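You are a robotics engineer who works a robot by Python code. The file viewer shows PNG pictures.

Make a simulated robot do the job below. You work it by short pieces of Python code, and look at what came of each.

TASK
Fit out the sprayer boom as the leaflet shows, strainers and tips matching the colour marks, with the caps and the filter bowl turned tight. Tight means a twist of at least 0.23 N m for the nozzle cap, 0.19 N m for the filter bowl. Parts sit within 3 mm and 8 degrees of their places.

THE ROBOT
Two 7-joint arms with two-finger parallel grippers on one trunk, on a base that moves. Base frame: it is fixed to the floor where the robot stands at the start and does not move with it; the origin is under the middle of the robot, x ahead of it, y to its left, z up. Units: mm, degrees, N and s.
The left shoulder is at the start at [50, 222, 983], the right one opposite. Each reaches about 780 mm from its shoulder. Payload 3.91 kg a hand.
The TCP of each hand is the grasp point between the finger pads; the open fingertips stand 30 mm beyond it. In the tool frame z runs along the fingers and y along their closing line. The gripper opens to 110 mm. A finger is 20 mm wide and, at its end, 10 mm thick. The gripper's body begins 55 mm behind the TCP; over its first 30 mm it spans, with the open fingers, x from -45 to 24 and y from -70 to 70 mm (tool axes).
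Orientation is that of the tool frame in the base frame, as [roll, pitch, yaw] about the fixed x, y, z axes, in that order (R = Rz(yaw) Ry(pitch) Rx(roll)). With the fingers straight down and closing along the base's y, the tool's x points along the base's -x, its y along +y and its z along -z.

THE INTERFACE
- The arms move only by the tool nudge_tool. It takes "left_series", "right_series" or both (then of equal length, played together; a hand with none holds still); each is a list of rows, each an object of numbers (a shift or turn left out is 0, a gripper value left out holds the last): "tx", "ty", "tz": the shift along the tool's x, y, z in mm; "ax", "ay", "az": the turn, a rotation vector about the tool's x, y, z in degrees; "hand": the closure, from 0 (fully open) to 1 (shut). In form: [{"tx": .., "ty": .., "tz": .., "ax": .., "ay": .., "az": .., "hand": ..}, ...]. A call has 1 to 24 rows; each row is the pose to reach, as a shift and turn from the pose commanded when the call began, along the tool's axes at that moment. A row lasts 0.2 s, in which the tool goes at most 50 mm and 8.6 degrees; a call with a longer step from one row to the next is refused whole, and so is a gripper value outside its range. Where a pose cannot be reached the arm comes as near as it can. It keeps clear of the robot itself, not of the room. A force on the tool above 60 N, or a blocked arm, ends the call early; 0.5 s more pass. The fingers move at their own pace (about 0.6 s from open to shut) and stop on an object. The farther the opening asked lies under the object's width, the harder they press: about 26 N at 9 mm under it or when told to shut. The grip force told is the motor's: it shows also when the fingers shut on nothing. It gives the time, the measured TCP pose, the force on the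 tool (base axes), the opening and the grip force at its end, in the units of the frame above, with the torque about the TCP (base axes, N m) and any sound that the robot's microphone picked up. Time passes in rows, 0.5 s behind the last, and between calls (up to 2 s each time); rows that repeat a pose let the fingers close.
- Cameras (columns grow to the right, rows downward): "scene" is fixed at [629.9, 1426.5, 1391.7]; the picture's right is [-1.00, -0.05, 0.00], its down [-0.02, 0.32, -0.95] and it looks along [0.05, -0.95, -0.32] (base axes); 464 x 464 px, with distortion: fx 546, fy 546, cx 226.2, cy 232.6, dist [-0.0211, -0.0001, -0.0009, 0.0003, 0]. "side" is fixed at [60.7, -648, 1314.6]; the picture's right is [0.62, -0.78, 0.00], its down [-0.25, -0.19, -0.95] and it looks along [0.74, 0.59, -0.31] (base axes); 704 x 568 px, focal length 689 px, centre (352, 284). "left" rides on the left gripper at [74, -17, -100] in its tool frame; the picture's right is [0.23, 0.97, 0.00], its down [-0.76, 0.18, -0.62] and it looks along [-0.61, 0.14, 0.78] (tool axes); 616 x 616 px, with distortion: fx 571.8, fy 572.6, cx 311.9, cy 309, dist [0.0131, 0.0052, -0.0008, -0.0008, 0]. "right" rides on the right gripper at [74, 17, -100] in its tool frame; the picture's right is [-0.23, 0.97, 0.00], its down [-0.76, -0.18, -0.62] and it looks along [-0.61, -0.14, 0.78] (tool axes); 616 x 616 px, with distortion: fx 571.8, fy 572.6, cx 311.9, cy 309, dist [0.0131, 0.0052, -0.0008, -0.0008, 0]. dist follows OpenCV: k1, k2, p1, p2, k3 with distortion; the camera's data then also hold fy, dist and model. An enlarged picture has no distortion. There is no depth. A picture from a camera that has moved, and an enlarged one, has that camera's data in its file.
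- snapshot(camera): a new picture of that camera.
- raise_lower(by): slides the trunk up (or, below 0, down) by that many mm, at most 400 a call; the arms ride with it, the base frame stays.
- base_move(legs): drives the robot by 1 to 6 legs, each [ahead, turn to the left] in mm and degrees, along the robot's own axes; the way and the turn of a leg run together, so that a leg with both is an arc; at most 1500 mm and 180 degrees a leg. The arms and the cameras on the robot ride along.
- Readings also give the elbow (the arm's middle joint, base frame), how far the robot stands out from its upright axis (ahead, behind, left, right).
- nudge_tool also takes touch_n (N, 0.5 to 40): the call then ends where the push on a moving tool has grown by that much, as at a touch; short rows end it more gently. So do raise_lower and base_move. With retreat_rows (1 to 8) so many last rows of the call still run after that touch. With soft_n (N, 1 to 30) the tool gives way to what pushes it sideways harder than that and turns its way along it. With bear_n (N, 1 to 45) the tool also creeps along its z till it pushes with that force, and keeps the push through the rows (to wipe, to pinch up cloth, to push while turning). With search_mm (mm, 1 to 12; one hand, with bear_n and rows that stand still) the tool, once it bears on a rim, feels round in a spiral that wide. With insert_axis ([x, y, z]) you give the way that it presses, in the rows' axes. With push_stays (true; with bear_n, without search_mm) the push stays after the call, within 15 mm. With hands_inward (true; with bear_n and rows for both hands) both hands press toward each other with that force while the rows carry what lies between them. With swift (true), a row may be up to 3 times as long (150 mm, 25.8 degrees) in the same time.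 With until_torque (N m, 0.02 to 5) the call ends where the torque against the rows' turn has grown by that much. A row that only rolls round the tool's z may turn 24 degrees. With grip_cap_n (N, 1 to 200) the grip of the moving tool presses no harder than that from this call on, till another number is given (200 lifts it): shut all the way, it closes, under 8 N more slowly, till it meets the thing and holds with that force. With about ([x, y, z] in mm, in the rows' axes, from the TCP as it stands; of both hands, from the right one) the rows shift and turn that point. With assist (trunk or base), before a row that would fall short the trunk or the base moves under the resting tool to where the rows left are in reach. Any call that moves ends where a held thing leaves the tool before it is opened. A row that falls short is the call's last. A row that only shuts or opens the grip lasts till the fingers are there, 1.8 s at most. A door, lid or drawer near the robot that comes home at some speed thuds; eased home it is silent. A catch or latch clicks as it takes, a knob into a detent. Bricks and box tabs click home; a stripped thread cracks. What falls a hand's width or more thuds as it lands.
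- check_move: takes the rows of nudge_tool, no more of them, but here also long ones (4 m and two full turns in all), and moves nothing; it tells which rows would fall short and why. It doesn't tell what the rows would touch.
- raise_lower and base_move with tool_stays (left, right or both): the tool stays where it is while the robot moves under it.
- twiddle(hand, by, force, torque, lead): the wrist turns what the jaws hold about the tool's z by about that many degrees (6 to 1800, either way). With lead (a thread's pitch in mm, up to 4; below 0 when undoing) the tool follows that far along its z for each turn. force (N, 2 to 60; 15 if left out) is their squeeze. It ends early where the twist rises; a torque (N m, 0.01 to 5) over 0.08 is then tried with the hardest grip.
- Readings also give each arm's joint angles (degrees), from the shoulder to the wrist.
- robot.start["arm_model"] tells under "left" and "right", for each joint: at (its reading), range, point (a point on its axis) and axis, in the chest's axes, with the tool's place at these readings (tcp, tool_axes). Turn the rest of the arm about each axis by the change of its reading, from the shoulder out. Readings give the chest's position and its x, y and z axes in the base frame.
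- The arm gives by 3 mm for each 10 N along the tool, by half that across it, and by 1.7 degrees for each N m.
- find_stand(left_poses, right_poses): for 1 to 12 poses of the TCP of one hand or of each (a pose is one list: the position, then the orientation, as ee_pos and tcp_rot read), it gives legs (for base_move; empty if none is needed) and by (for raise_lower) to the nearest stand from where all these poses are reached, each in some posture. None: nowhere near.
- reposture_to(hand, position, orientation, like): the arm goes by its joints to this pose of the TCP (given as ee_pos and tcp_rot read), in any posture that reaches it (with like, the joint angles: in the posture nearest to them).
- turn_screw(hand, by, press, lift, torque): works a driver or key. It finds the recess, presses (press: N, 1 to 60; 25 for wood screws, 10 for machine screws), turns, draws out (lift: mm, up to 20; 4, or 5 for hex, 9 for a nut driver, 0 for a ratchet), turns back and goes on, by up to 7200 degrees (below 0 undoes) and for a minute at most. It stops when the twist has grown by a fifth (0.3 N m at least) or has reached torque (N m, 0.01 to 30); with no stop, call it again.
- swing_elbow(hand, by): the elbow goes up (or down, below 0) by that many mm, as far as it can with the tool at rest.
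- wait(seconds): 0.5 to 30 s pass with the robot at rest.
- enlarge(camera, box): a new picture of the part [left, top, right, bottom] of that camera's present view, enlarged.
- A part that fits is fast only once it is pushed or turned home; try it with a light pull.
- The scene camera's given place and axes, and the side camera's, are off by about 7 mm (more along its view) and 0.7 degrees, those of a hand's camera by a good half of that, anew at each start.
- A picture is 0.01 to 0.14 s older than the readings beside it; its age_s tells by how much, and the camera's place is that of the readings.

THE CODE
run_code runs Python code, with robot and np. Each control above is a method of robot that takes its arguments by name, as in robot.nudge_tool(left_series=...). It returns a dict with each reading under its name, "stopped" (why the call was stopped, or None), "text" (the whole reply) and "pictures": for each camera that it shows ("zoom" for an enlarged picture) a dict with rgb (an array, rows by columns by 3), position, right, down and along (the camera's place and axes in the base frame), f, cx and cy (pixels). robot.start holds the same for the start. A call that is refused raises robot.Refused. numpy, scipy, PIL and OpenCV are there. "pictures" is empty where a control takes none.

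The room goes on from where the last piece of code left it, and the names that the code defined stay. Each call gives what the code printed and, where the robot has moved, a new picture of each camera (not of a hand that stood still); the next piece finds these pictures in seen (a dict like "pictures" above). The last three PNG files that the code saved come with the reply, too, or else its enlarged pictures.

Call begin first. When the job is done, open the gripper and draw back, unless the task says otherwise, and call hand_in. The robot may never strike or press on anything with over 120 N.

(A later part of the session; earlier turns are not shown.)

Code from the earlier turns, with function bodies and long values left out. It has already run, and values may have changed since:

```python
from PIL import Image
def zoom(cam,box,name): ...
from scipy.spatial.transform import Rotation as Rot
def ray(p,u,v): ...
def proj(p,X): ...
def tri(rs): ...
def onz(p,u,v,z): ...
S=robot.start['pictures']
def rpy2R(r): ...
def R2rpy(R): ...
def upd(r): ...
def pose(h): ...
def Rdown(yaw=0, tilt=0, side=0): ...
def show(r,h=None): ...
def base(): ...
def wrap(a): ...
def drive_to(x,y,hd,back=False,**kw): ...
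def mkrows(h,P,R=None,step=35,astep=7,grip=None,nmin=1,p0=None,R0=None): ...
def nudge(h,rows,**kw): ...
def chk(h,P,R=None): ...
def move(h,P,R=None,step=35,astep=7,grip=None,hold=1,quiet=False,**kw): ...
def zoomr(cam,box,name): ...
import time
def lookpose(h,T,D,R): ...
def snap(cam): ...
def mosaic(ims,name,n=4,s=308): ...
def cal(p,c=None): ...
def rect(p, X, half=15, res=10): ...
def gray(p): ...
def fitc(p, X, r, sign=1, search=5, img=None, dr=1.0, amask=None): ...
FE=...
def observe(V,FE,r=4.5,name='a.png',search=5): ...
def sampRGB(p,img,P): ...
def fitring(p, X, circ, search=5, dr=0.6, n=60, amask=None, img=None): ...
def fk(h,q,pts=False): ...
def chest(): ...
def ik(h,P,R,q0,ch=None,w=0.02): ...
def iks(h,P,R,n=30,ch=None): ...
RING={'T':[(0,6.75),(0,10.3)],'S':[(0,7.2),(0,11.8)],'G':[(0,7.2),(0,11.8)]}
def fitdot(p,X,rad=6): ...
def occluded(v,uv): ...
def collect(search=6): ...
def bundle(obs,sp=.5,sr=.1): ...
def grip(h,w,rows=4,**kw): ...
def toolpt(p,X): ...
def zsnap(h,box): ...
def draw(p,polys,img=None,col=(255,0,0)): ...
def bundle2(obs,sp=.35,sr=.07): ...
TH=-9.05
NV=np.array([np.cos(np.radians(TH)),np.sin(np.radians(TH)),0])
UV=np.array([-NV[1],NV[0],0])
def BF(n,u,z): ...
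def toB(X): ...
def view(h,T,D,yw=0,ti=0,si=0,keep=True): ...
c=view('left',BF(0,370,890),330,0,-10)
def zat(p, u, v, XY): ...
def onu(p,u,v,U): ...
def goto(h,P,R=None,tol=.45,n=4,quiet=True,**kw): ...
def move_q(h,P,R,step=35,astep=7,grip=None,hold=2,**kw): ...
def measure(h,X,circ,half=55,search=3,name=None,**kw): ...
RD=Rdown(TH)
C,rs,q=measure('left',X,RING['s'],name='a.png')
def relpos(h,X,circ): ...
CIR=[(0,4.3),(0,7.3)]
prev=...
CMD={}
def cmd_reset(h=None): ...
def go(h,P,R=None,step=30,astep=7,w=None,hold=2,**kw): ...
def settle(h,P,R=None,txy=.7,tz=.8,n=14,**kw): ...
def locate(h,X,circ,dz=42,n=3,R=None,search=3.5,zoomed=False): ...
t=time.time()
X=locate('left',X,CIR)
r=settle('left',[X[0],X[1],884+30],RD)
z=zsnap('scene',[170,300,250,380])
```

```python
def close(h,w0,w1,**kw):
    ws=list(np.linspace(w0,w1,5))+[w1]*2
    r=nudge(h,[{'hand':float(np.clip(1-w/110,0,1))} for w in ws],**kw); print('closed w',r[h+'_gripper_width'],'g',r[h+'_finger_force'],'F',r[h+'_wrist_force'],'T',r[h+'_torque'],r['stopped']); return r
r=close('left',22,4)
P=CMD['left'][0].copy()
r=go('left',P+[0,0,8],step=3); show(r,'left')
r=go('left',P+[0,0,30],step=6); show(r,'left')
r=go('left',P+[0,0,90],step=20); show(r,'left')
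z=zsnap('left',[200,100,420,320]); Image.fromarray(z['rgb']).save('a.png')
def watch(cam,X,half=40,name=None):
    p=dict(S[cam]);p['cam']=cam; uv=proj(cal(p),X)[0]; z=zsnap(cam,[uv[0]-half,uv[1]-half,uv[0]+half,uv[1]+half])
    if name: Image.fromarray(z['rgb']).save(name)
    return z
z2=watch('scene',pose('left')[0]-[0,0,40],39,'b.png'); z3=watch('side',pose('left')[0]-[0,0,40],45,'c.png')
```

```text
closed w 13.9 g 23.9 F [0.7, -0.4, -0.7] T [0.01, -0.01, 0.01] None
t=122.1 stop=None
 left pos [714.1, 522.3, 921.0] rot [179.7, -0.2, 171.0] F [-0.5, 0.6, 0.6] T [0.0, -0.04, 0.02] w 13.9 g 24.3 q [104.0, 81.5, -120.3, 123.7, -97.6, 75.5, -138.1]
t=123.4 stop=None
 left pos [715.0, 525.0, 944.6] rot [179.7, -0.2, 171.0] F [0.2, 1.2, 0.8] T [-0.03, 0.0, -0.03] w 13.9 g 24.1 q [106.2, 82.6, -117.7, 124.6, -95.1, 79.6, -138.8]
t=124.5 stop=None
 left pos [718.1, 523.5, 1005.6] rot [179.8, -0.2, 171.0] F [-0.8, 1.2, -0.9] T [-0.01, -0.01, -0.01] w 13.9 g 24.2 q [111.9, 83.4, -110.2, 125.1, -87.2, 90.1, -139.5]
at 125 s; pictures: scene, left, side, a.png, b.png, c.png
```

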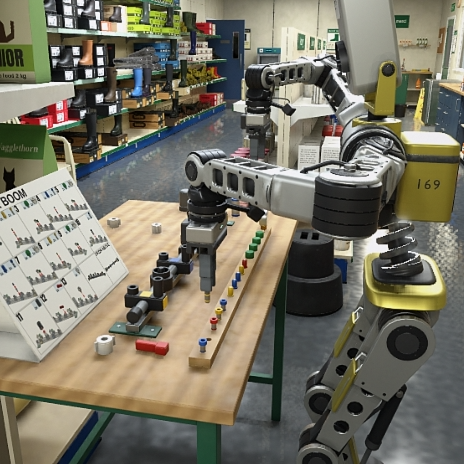

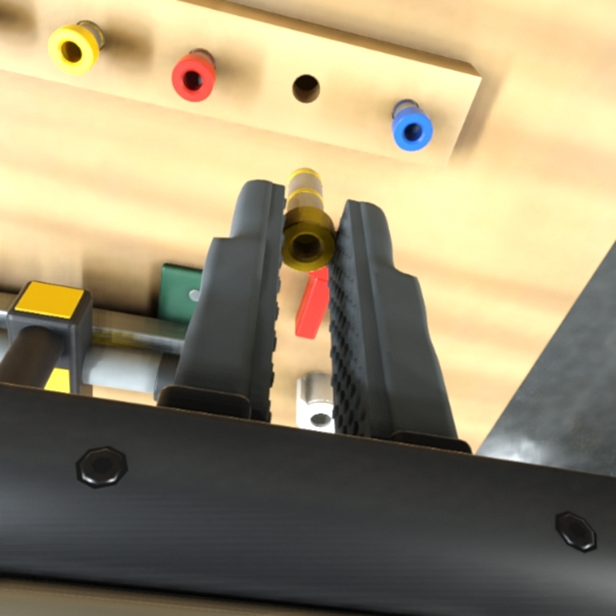

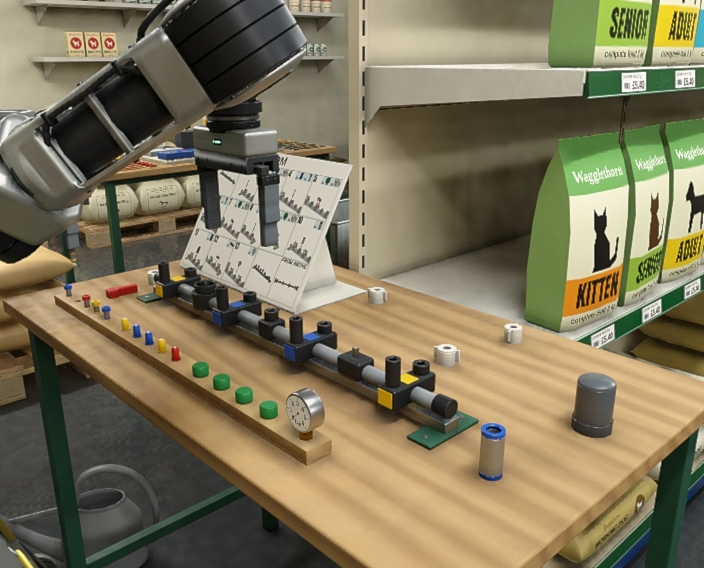

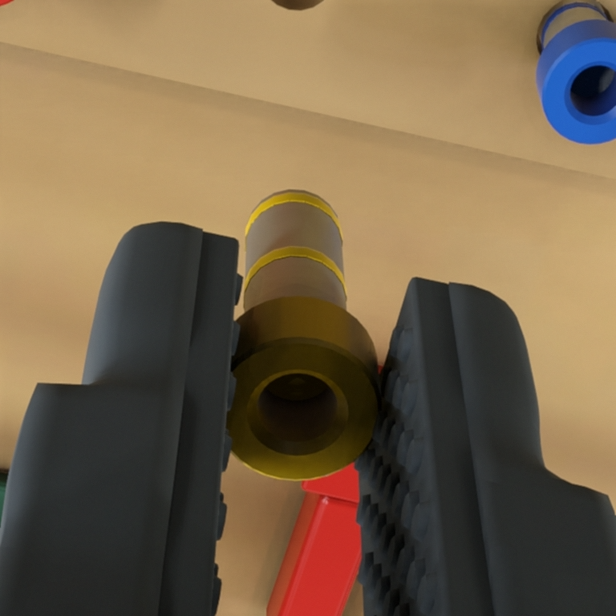

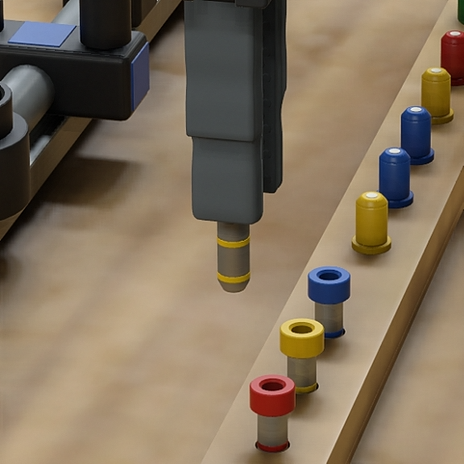

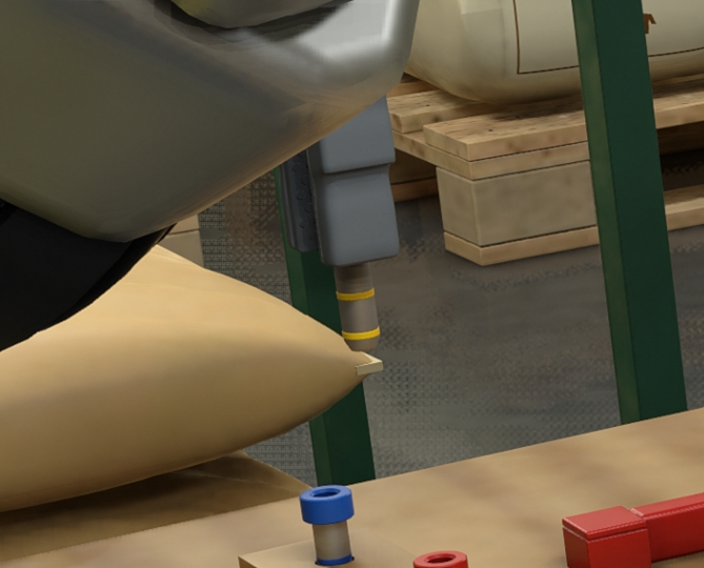

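```python
def inhand(h,zt,circ,p=None,xy=(0,0),**kw):
    # ring of the held part at tool depth zt -> tool coordinates
    p=p or snap(h); P,R=p['tool']
    q=cal(p); F=np.diag([-1.,1,-1])@R.T
    q2=dict(q); q2['position']=F@(q['position']-P)
    for k in('right','down','along'): q2[k]=F@q[k]
    C,rs,ql=fitring(q2,[-xy[0],xy[1],-zt],circ,**({'search':3}|kw))
    return np.array([-C[0],C[1],zt]),rs,ql
print(inhand('left',23.3,CIR,z))
P,R=pose('left'); print('tip',zat(cal(z2),233,288,P),P[2], 'band',zat(cal(z2),233,240,P),'fingertip',zat(cal(z2),227,220,P+UV*14))
go('left',P+[0,0,35],RD)
T1=locate('left',FE['T1'],RING['T'],dz=61+32,zoomed=True)
go('left',T1+[0,0,61+10],RD,step=10)
r=settle('left',T1+[0,0,61+3],RD)
z=zsnap('left',[220,80,400,280]); Image.fromarray(z['rgb']).save('a.png')
z2=watch('scene',T1+[0,0,10],30,'b.png'); z3=watch('side',T1+[0,0,10],35,'c.png')
```

```text
(array([-1.15,  1.94, 23.3 ]), array([4.38, 7.15]), 0.5666666666666667)
tip (946.7, np.float64(-1.6)) 1005.6 band (963.1, np.float64(-1.5)) fingertip (976.2, np.float64(0.2))
  loc [-29.07 301.13 940.1 ] [ 6.8 10.4] 0.68
  loc [-29.4  301.31 940.1 ] [ 6.42 10.31] 0.5
  loc [-29.47 300.75 940.1 ] [ 6.82 10.42] 0.66
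settle 12 err [-0.61 -0.33  0.7 ] rot [-179.8, 0.1, 170.9] F [0.2, -0.1, -0.6]
at 137 s; pictures: scene, left, side, a.png, b.png, c.png
```

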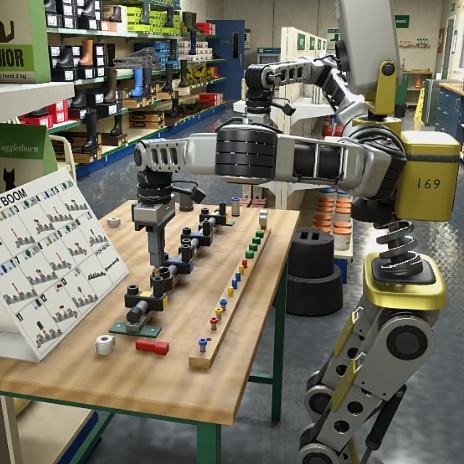

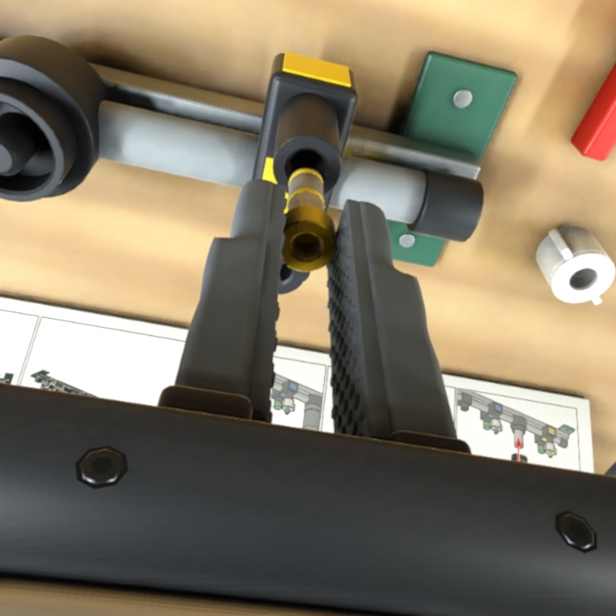

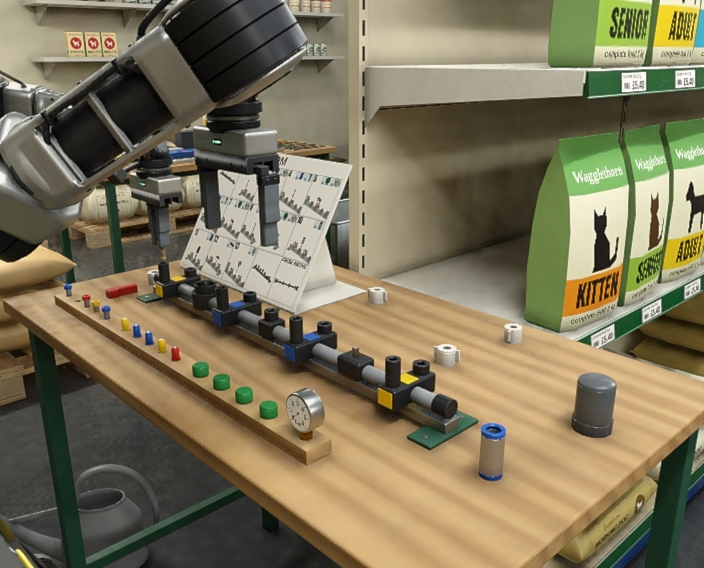

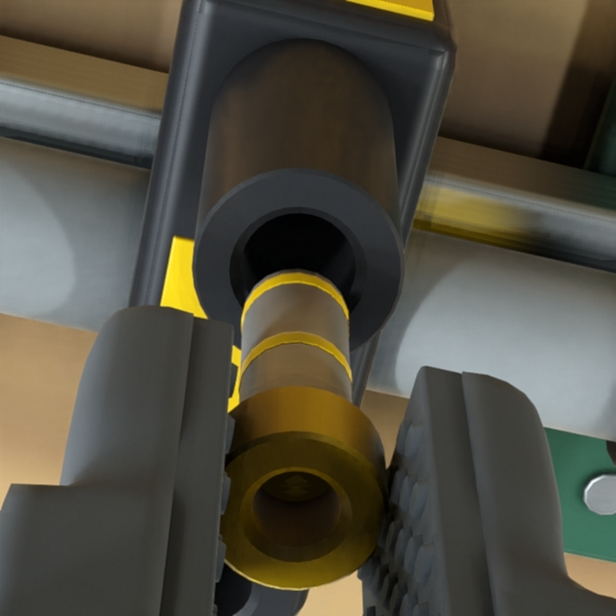

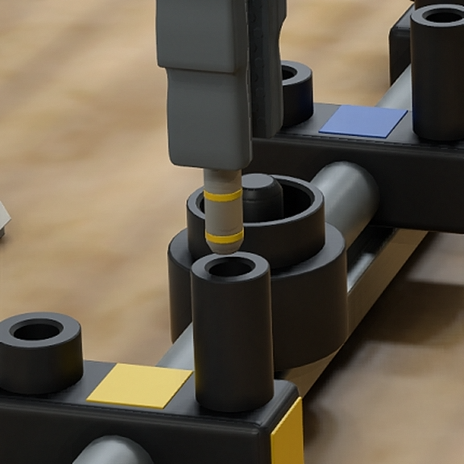

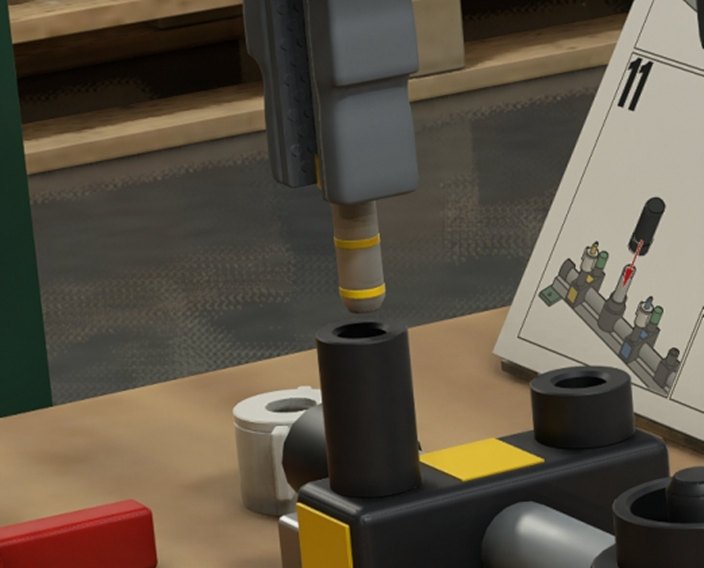

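```python
tgt=T1-1.1*NV-1.6*UV
r=settle('left',tgt+[0,0,63],RD,txy=.8,tz=1.5)
r=go('left',tgt+[0,0,50],step=3,touch_n=6); show(r,'left')
if not r['stopped']:
    r=go('left',tgt+[0,0,29],step=3,touch_n=6); show(r,'left')
print(r['text'])
z2=watch('scene',T1+[0,0,10],30,'b.png'); z3=watch('side',T1+[0,0,10],35,'c.png')
```

```text
settle 2 err [-0.67 -0.12 -1.  ] rot [179.8, 0.0, 170.9] F [-0.7, 0.4, -0.3]
t=139.5 stop=None
 left pos [829.1, 406.3, 988.8] rot [179.6, 0.0, 170.8] F [1.1, -0.3, -0.7] T [0.02, -0.01, 0.0] w 13.7 g 23.5 q [106.1, 49.0, -112.6, 99.4, -81.4, 78.5, -133.3]
t=141.5 stop=None
 left pos [830.6, 406.1, 970.1] rot [179.7, 0.1, 171.1] F [-0.7, 0.6, 5.6] T [-0.04, 0.01, -0.02] w 13.7 g 23.0 q [103.8, 48.9, -113.1, 99.3, -83.2, 76.3, -133.1]
time: 141.5
left_ee_pos: [830.6, 406.1, 970.1]
left_tcp_rot: [179.7, 0.1, 171.1]
left_wrist_force: [-0.7, 0.6, 5.6]
left_mean force: [0.51, 0.24, 4.71]
left_torque: [-0.04, 0.01, -0.02]
left_gripper_width: 13.7
left_finger_force: 23.0
left_joint angles: [103.8, 48.9, -113.1, 99.3, -83.2, 76.3, -133.1]
left_elbow: [656.9, 624.4, 1225.4]
right_ee_pos: [634.9, -22.9, 1129.3]
right_tcp_rot: [-179.9, 0.1, 171.5]
right_wrist_force: [-0.3, 0.7, 0.9]
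right_mean force: [-0.13, -0.03, 0.08]
right_torque: [-0.01, 0.0, -0.02]
right_gripper_width: 110.1
right_finger_force: 0.1
right_joint angles: [143.3, 54.4, -121.8, 124.4, -58.8, 86.2, -119.3]
right_elbow: [442.7, -240.0, 1328.5]
left joints allow a turn about the tool's z of: [40.0, -310.0]
trunk travel left (down, up): [-425.0, 58.0]
robot x, y, heading: [341.3, 231.0, -8.2]
stands out: [507.0, 293.0, 505.0, 523.0]
chest position: [341.4, 233.4, 1184.8]
chest axes: [[0.9897, -0.1432, 0.0003], [0.1432, 0.9897, 0.0001], [-0.0003, -0.0001, 1.0]]
at 142 s; pictures: scene, left, side, b.png, c.png
```

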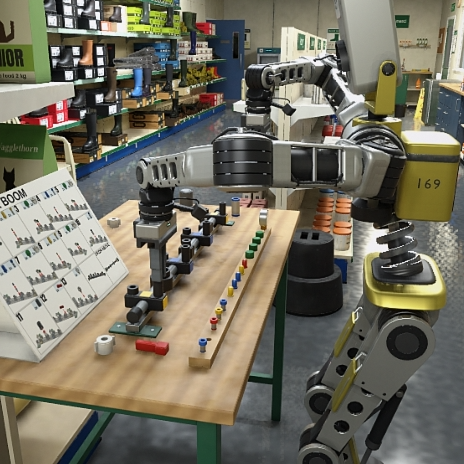

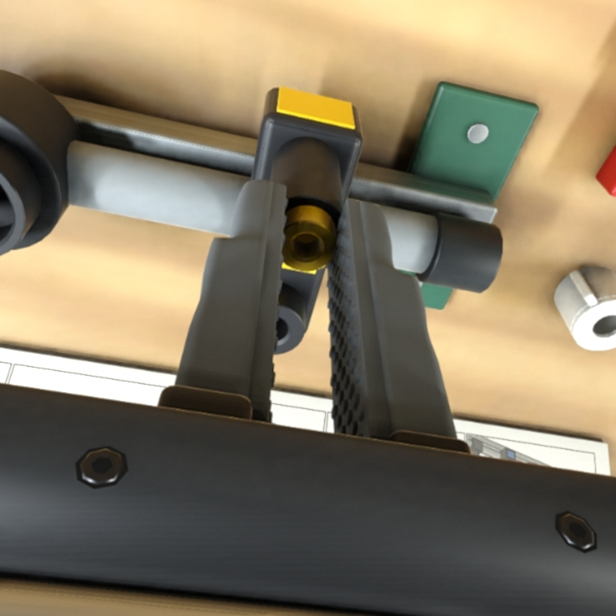

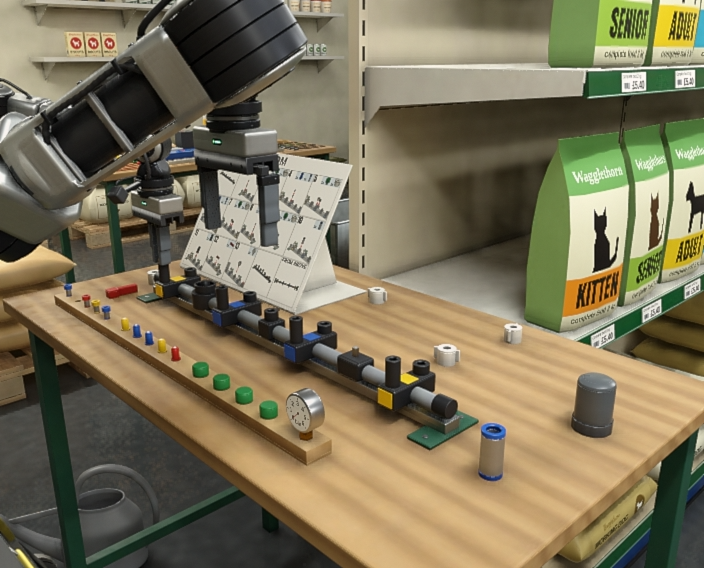

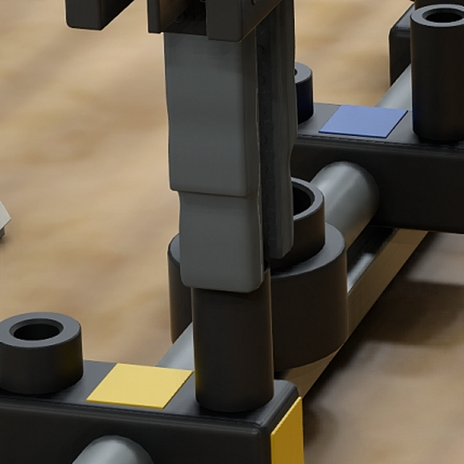

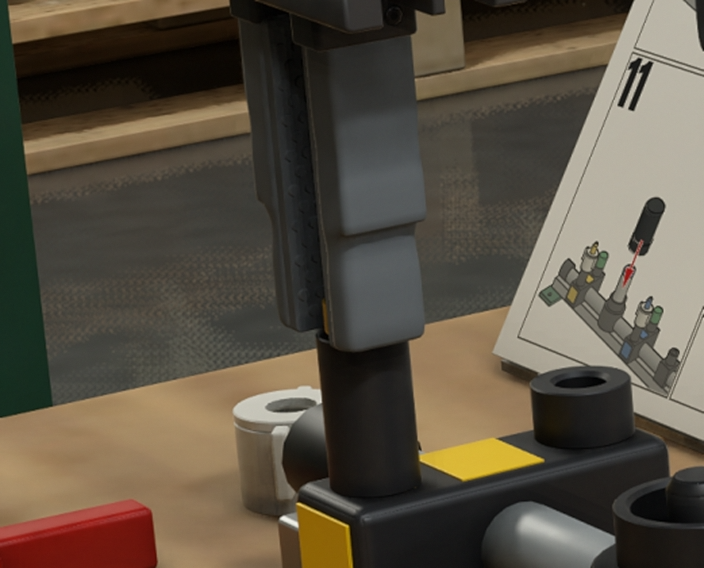

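```python
r=grip('left',28); cmd_reset('left')
r=go('left',T1+[0,0,65],RD,step=10)
C,rs,q=measure('left',T1+[0,0,8],CIR,name='a.png',half=70); print(toB(C),toB(T1),rs,q)
z2=watch('scene',T1+[0,0,10],30,'b.png'); z3=watch('side',T1+[0,0,10],35,'c.png')
```

```text
[-31.29 299.79 948.1 ] [-29.31 301.07 940.1 ] [4.25 7.31] 0.4666666666666667
at 144 s; pictures: scene, left, side, a.png, b.png, c.png
```

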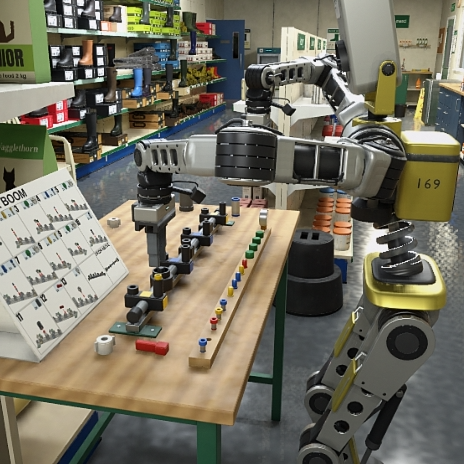

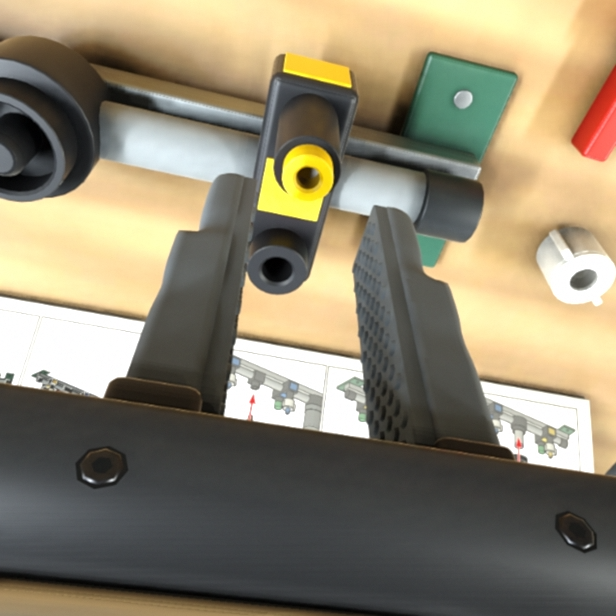

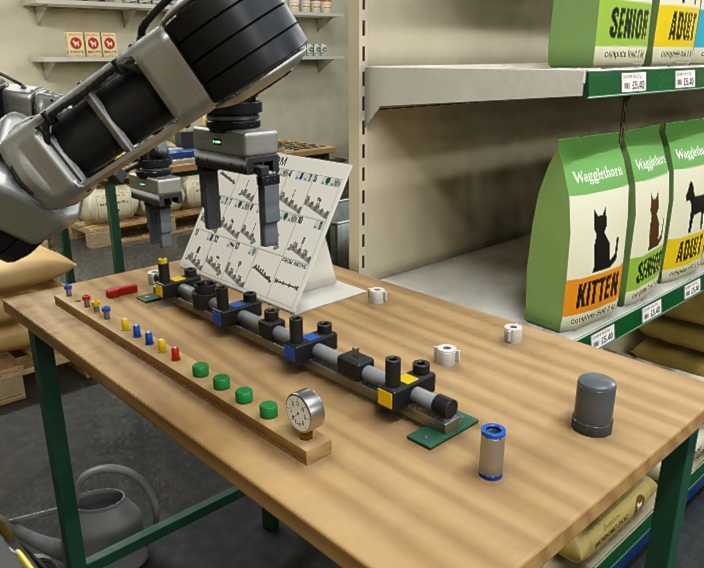

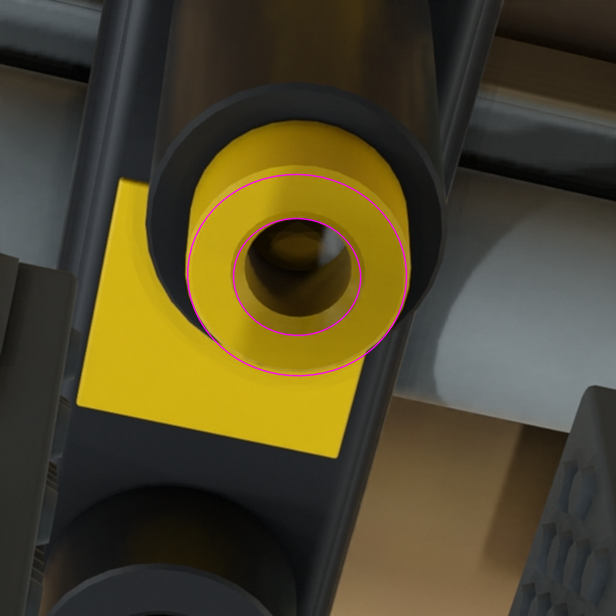

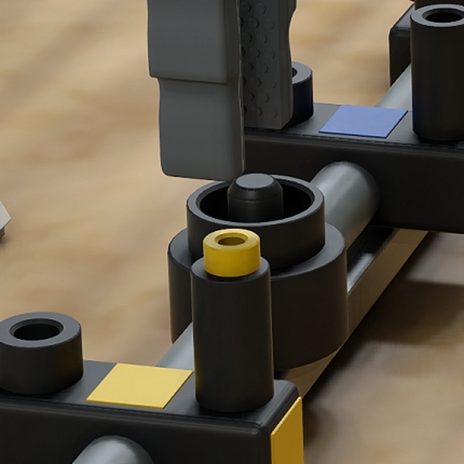

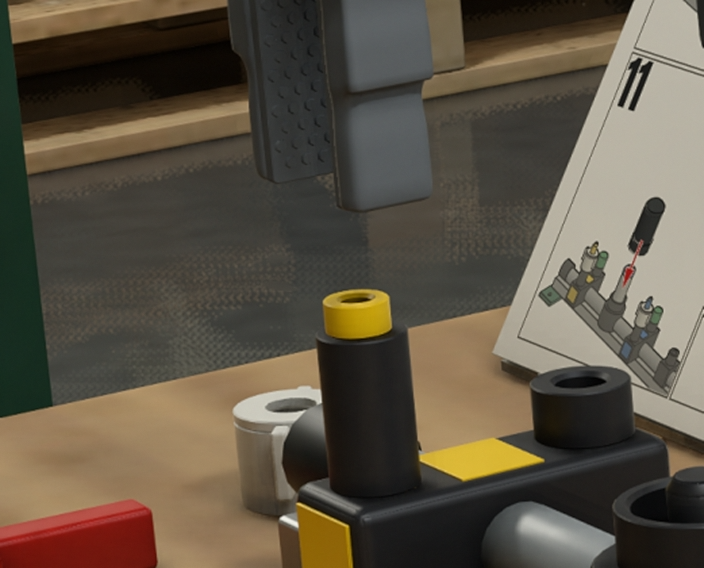

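```python
print(zat(cal(z3),357,298,FE['T1']),zat(cal(z2),231,239,FE['T1']))
X=BF(-161.5,200,890)
go('left',T1+[0,0,90],RD)
go('left',X+[0,0,130],RD,w=24)
go('left',X+[0,0,45],RD)
C,rs,q=measure('left',X,[(0,2.4)],name='a.png',half=60); print(toB(C),rs,q)
```

```text
(947.7, np.float64(-0.6)) (948.0, np.float64(0.4))
[-161.01  200.18  890.  ] [2.18] 1.0
at 148 s; pictures: scene, left, side, a.png
```

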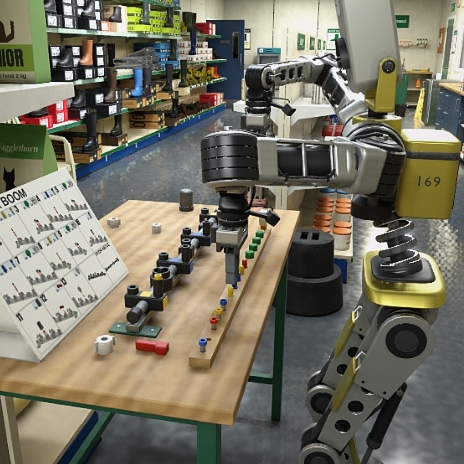

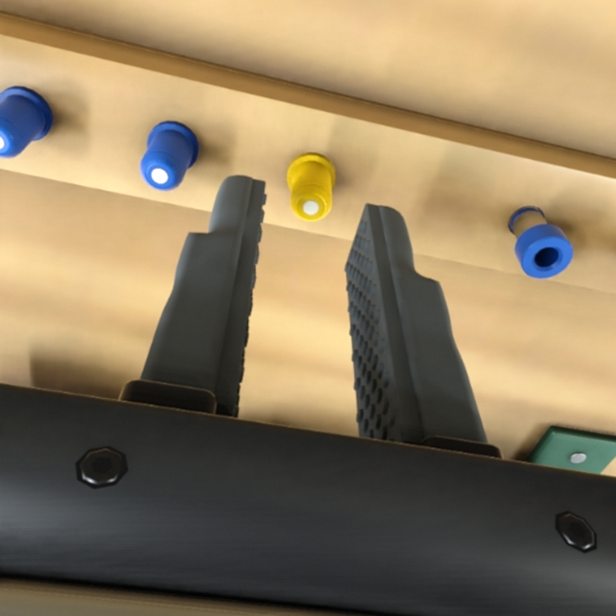

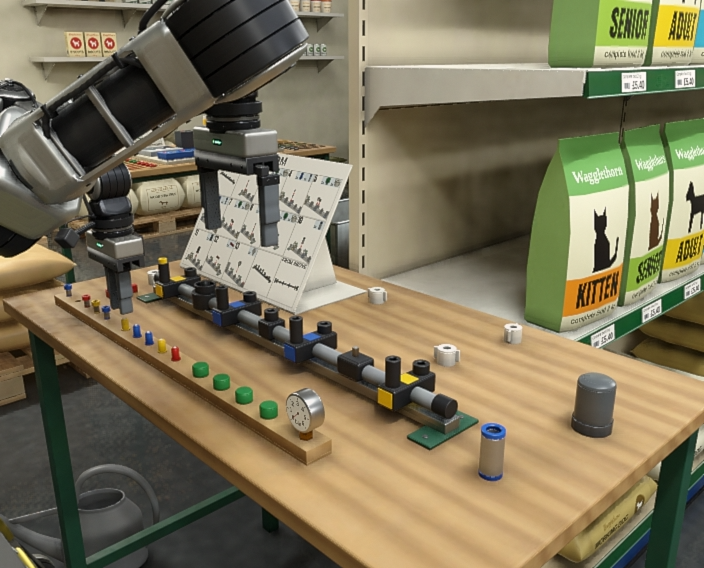

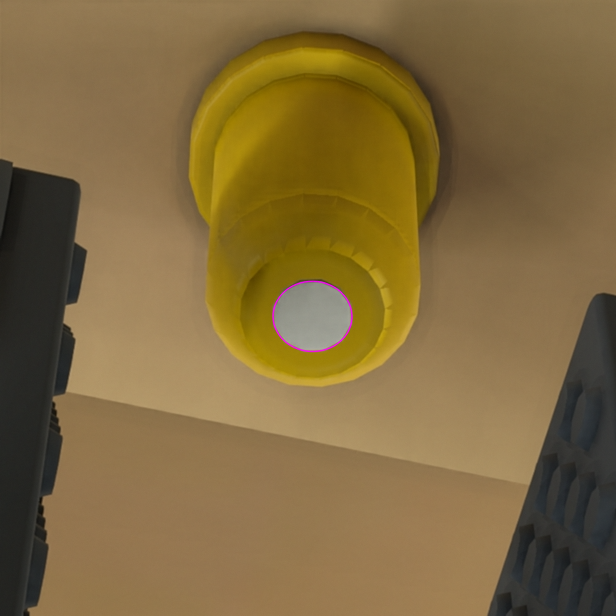

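```python
DOT=[(0,2.2)]
def pick(h,X,circ,ztip,wopen,wpart,lift=(10,60),dz=45,n=2,R=None,zoomed=False):
    R=RD if R is None else R
    X=locate(h,X,circ,dz=dz,n=n,R=R,zoomed=zoomed)
    go(h,[X[0],X[1],X[2]+33],R,step=10,w=wopen)
    r=go(h,[X[0],X[1],ztip+30],R,step=5,touch_n=5)
    if r['stopped']: print('touched on the way down'); return None
    r=settle(h,[X[0],X[1],ztip+30],R,txy=.9,tz=.9)
    zt=pose(h)[0][2]-X[2]
    r=close(h,wopen-3,max(0,wpart-11))
    P=CMD[h][0].copy()
    r=go(h,P+[0,0,lift[0]],step=3); print('pull F',r[h+'_wrist_force'],r[h+'_gripper_width'])
    r=go(h,P+[0,0,lift[1]],step=12); print('lift F',r[h+'_wrist_force'],r[h+'_gripper_width'],'zt',zt)
    return zt
zt=pick('left',C,DOT,874.5,24,12,lift=(10,100))
z=zsnap('left',[220,140,400,320]); Image.fromarray(z['rgb']).save('a.png')
print(inhand('left',zt,DOT,z))
z2=watch('scene',pose('left')[0]-[0,0,30],30,'b.png'); z3=watch('side',pose('left')[0]-[0,0,30],35,'c.png')
```

```text
loc [-160.37  200.35  890.  ] [2.23] 1.0
  loc [-160.11  199.86  890.  ] [2.22] 1.0
settle 6 err [0.27 0.18 0.  ] rot [-179.8, 0.1, 170.9] F [-0.2, 0.2, 0.0]
closed w 10.5 g 24.6 F [-0.7, 0.0, 0.8] T [0.03, 0.01, -0.03] None
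pull F [-0.3, -0.1, 0.2] 10.5
lift F [0.1, 0.3, 0.2] 10.5 zt 14.5
(array([ 0.31,  0.71, 14.5 ]), array([2.13]), 1.0)
at 160 s; pictures: scene, left, side, a.png, b.png, c.png
```

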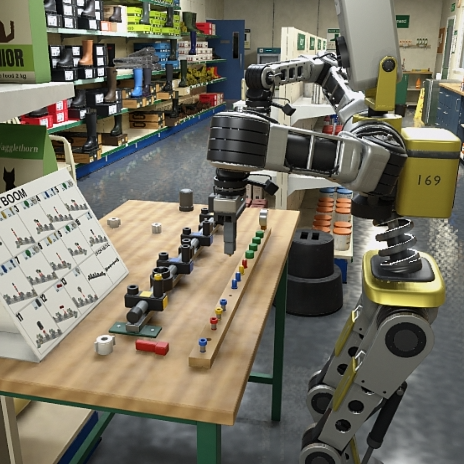

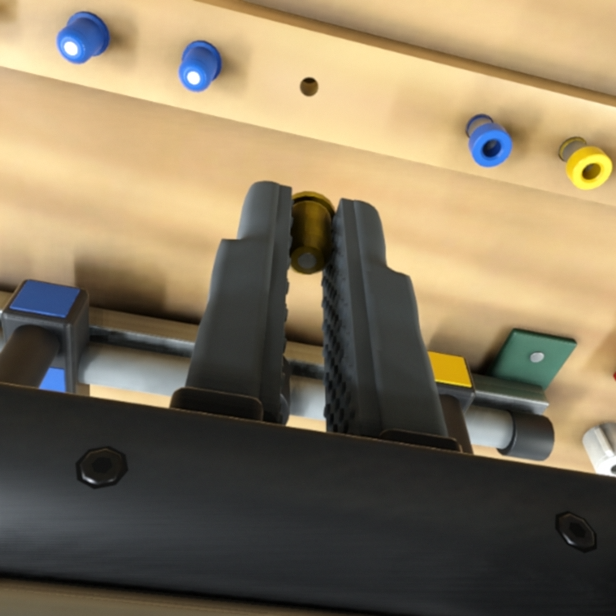

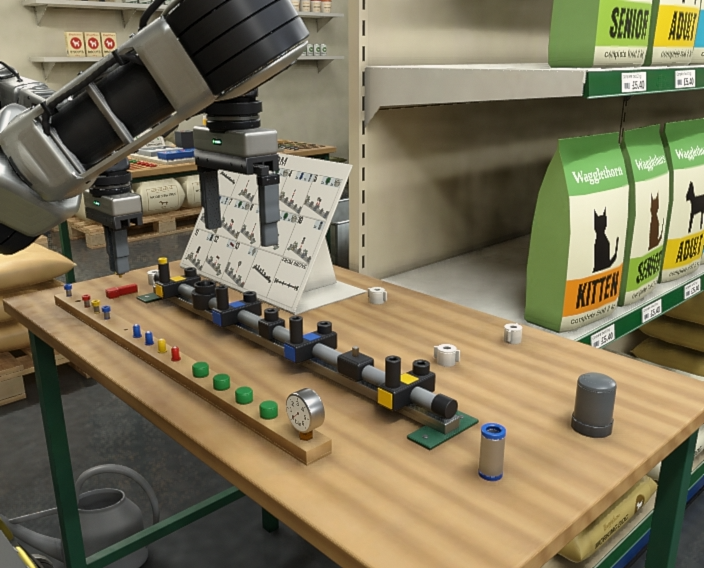

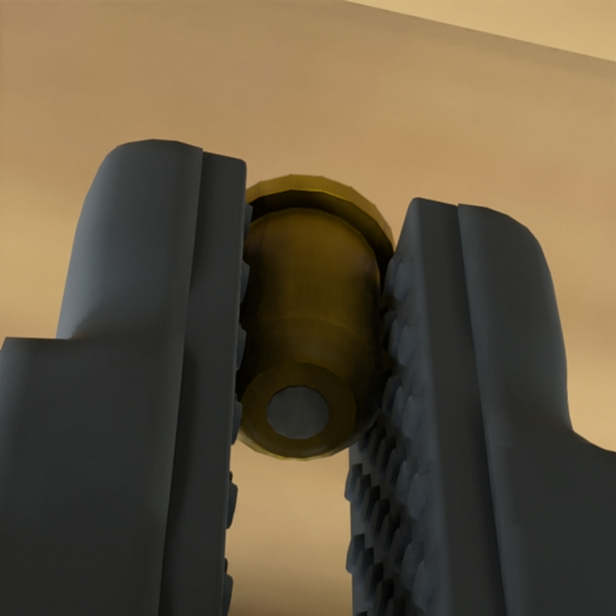

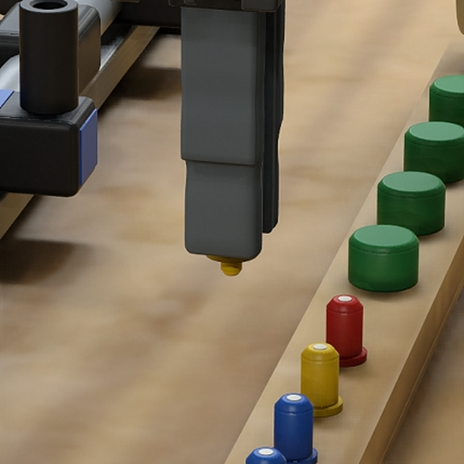

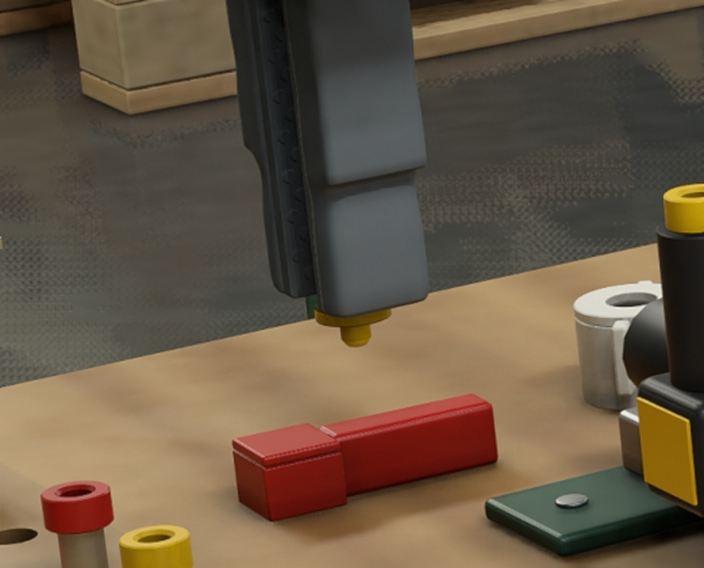

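```python
off=inhand('left',zt,DOT,z)[0]
go('left',pose('left')[0]+[0,0,25],RD)
H=locate('left',T1+[0,0,8],CIR,dz=80,zoomed=True,n=2)
tgt=H-RD@np.array([off[0],off[1],0])
go('left',tgt+[0,0,50],RD,step=10)
r=settle('left',tgt+[0,0,45],RD,txy=.7,tz=1.2)
z2=watch('scene',T1+[0,0,15],30,'b.png'); z3=watch('side',T1+[0,0,15],35,'c.png')
```

```text
loc [-30.19 301.18 948.1 ] [4.2  7.38] 0.46
  loc [-31.47 299.91 948.1 ] [4.19 7.37] 0.47
settle 3 err [ 0.08  0.2  -0.7 ] rot [179.9, -0.1, 171.0] F [0.9, 0.4, -0.5]
at 166 s; pictures: scene, left, side, b.png, c.png
```

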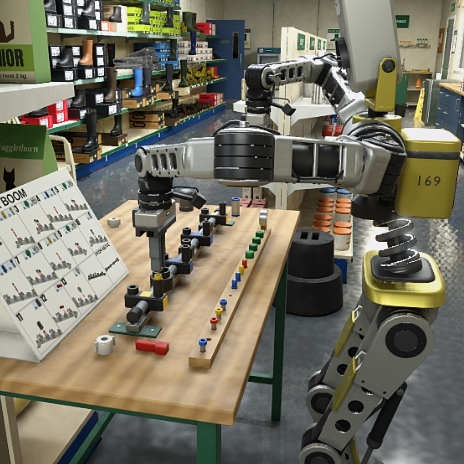

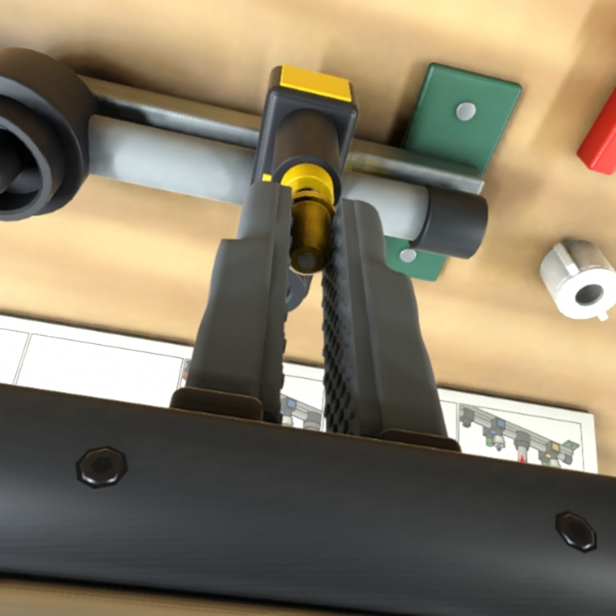

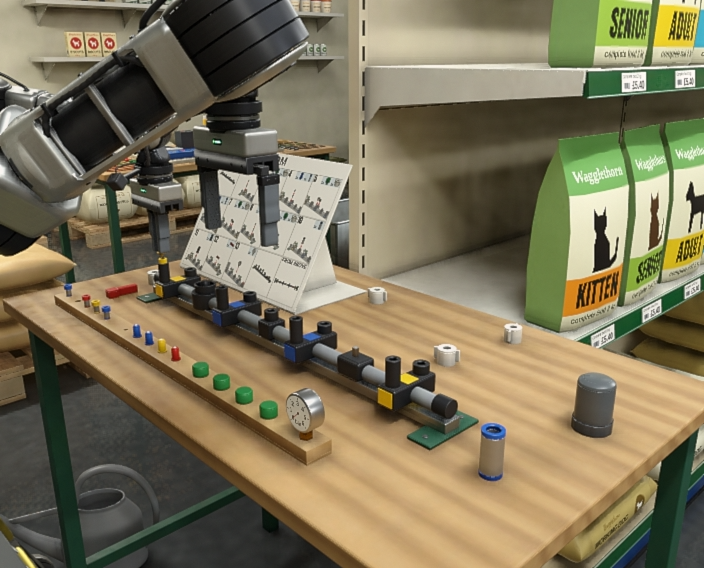

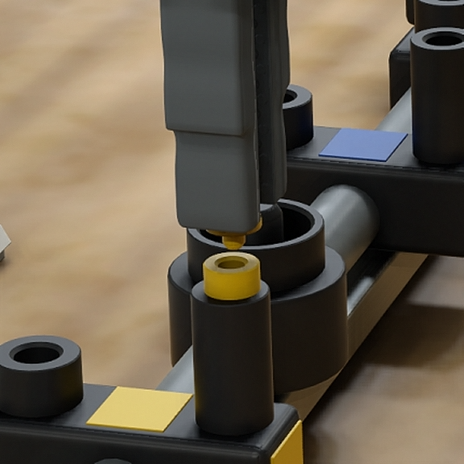

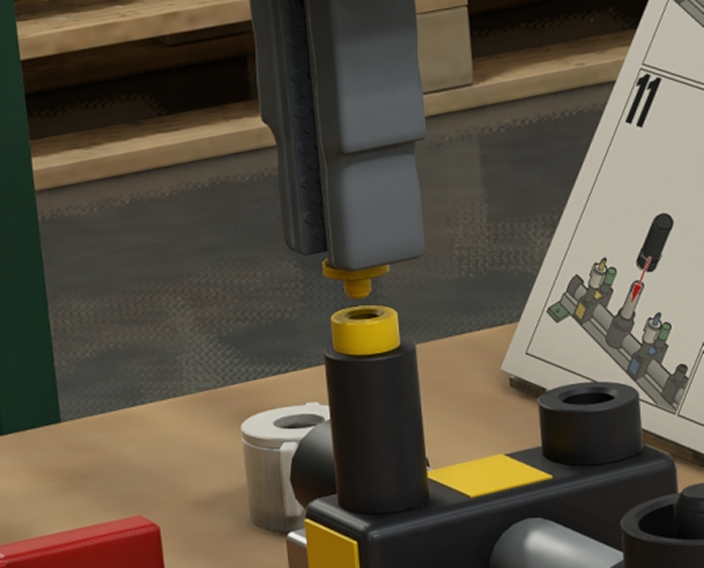

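```python
tgt=tgt-1.1*UV
r=settle('left',tgt+[0,0,44.5],RD,txy=.6,tz=1.2)
def bear(h,N,rows=8,**kw):
    z0=pose(h)[0].copy()
    r=nudge(h,[{'tz':0.}]*rows,bear_n=N,**kw); cmd_reset(h)
    keep=[l for l in r['text'].split('\n') if not l.startswith(('left_','right_','time','trunk','robot x','stands','chest','left joints','right joints'))]
    print('bear',N,'moved',pose(h)[0]-z0,'z',pose(h)[0][2],'F',r[h+'_wrist_force'],r.get(h+'_mean force'),'T',r[h+'_torque'],'w',r[h+'_gripper_width'],r['stopped'],keep); return r
r=bear('left',12,10)
z2=watch('scene',T1+[0,0,15],30,'b.png'); z3=watch('side',T1+[0,0,15],35,'c.png')
```

```text
settle 9 err [-0.05  0.28 -0.8 ] rot [179.8, -0.1, 171.0] F [-0.8, 0.0, -0.5]
bear 12 moved [ 0.3 -0.9 -9.7] z 982.1 F [0.0, 3.0, 12.3] [0.21, 2.01, 8.86] T [0.07, 0.0, -0.04] w 10.5 None []
at 173 s; pictures: scene, left, side, b.png, c.png
```

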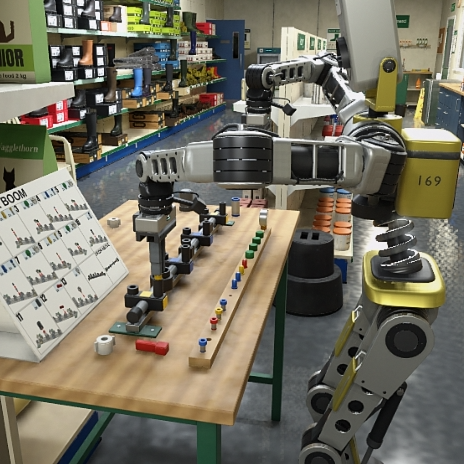

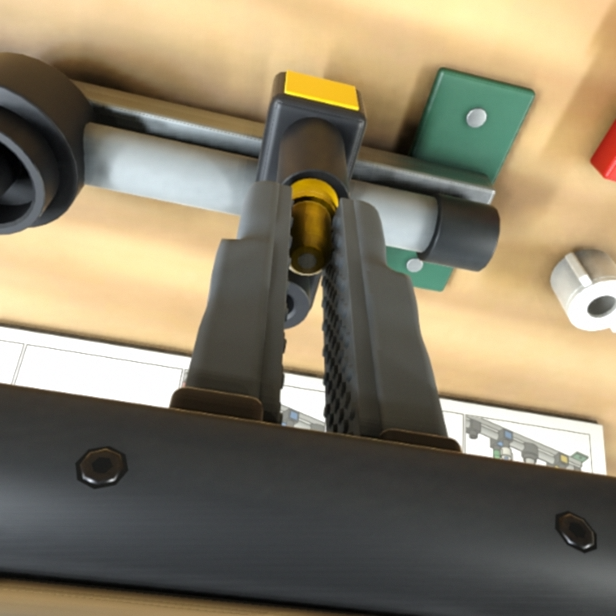

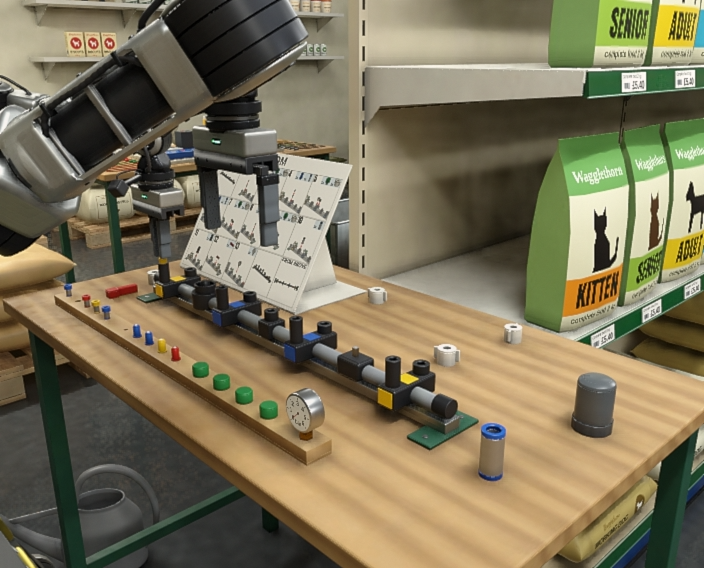

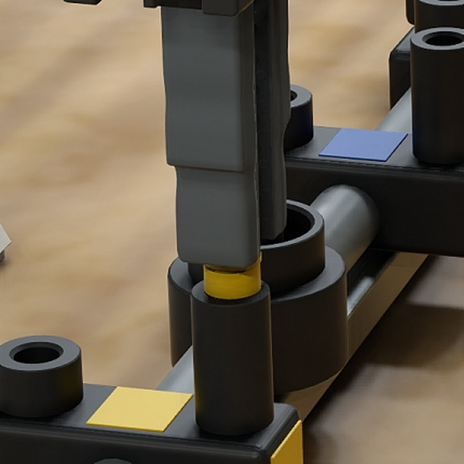

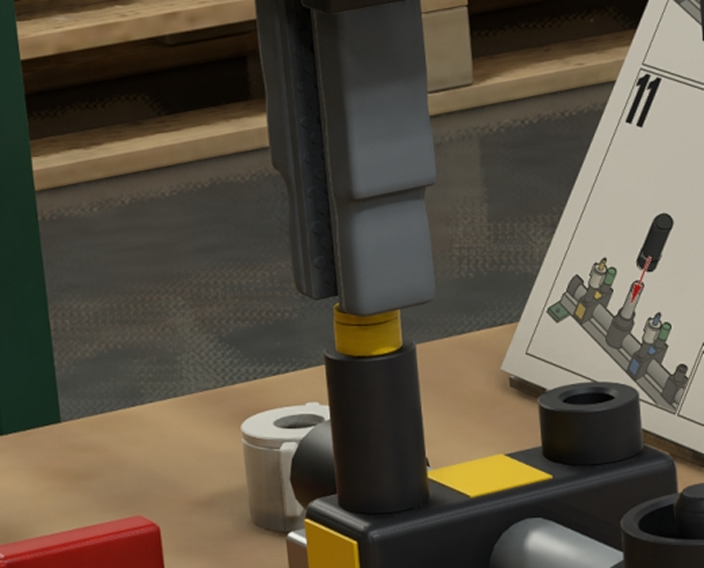

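```python
r=grip('left',26); cmd_reset('left')
P=pose('left')[0]
r=go('left',P+[0,0,12],RD,step=6); r=go('left',P+[0,0,60],RD,step=15)
z3=watch('side',T1+[0,0,15],35,'c.png')
X=onz(cal(c),420,354,874); print(toB(X))
go('left',X+[0,0,170],RD,w=70)
go('left',X+[0,0,70],RD)
p0=snap('left'); uv=proj(cal(p0),X)[0]; z=zsnap('left',[uv[0]-80,uv[1]-90,uv[0]+80,uv[1]+70]); Image.fromarray(z['rgb']).save('a.png')
z2=watch('scene',X+[0,0,-10],25,'b.png')
```

```text
[ 26.62 450.15 874.  ]
at 180 s; pictures: scene, left, side, c.png, a.png, b.png
```

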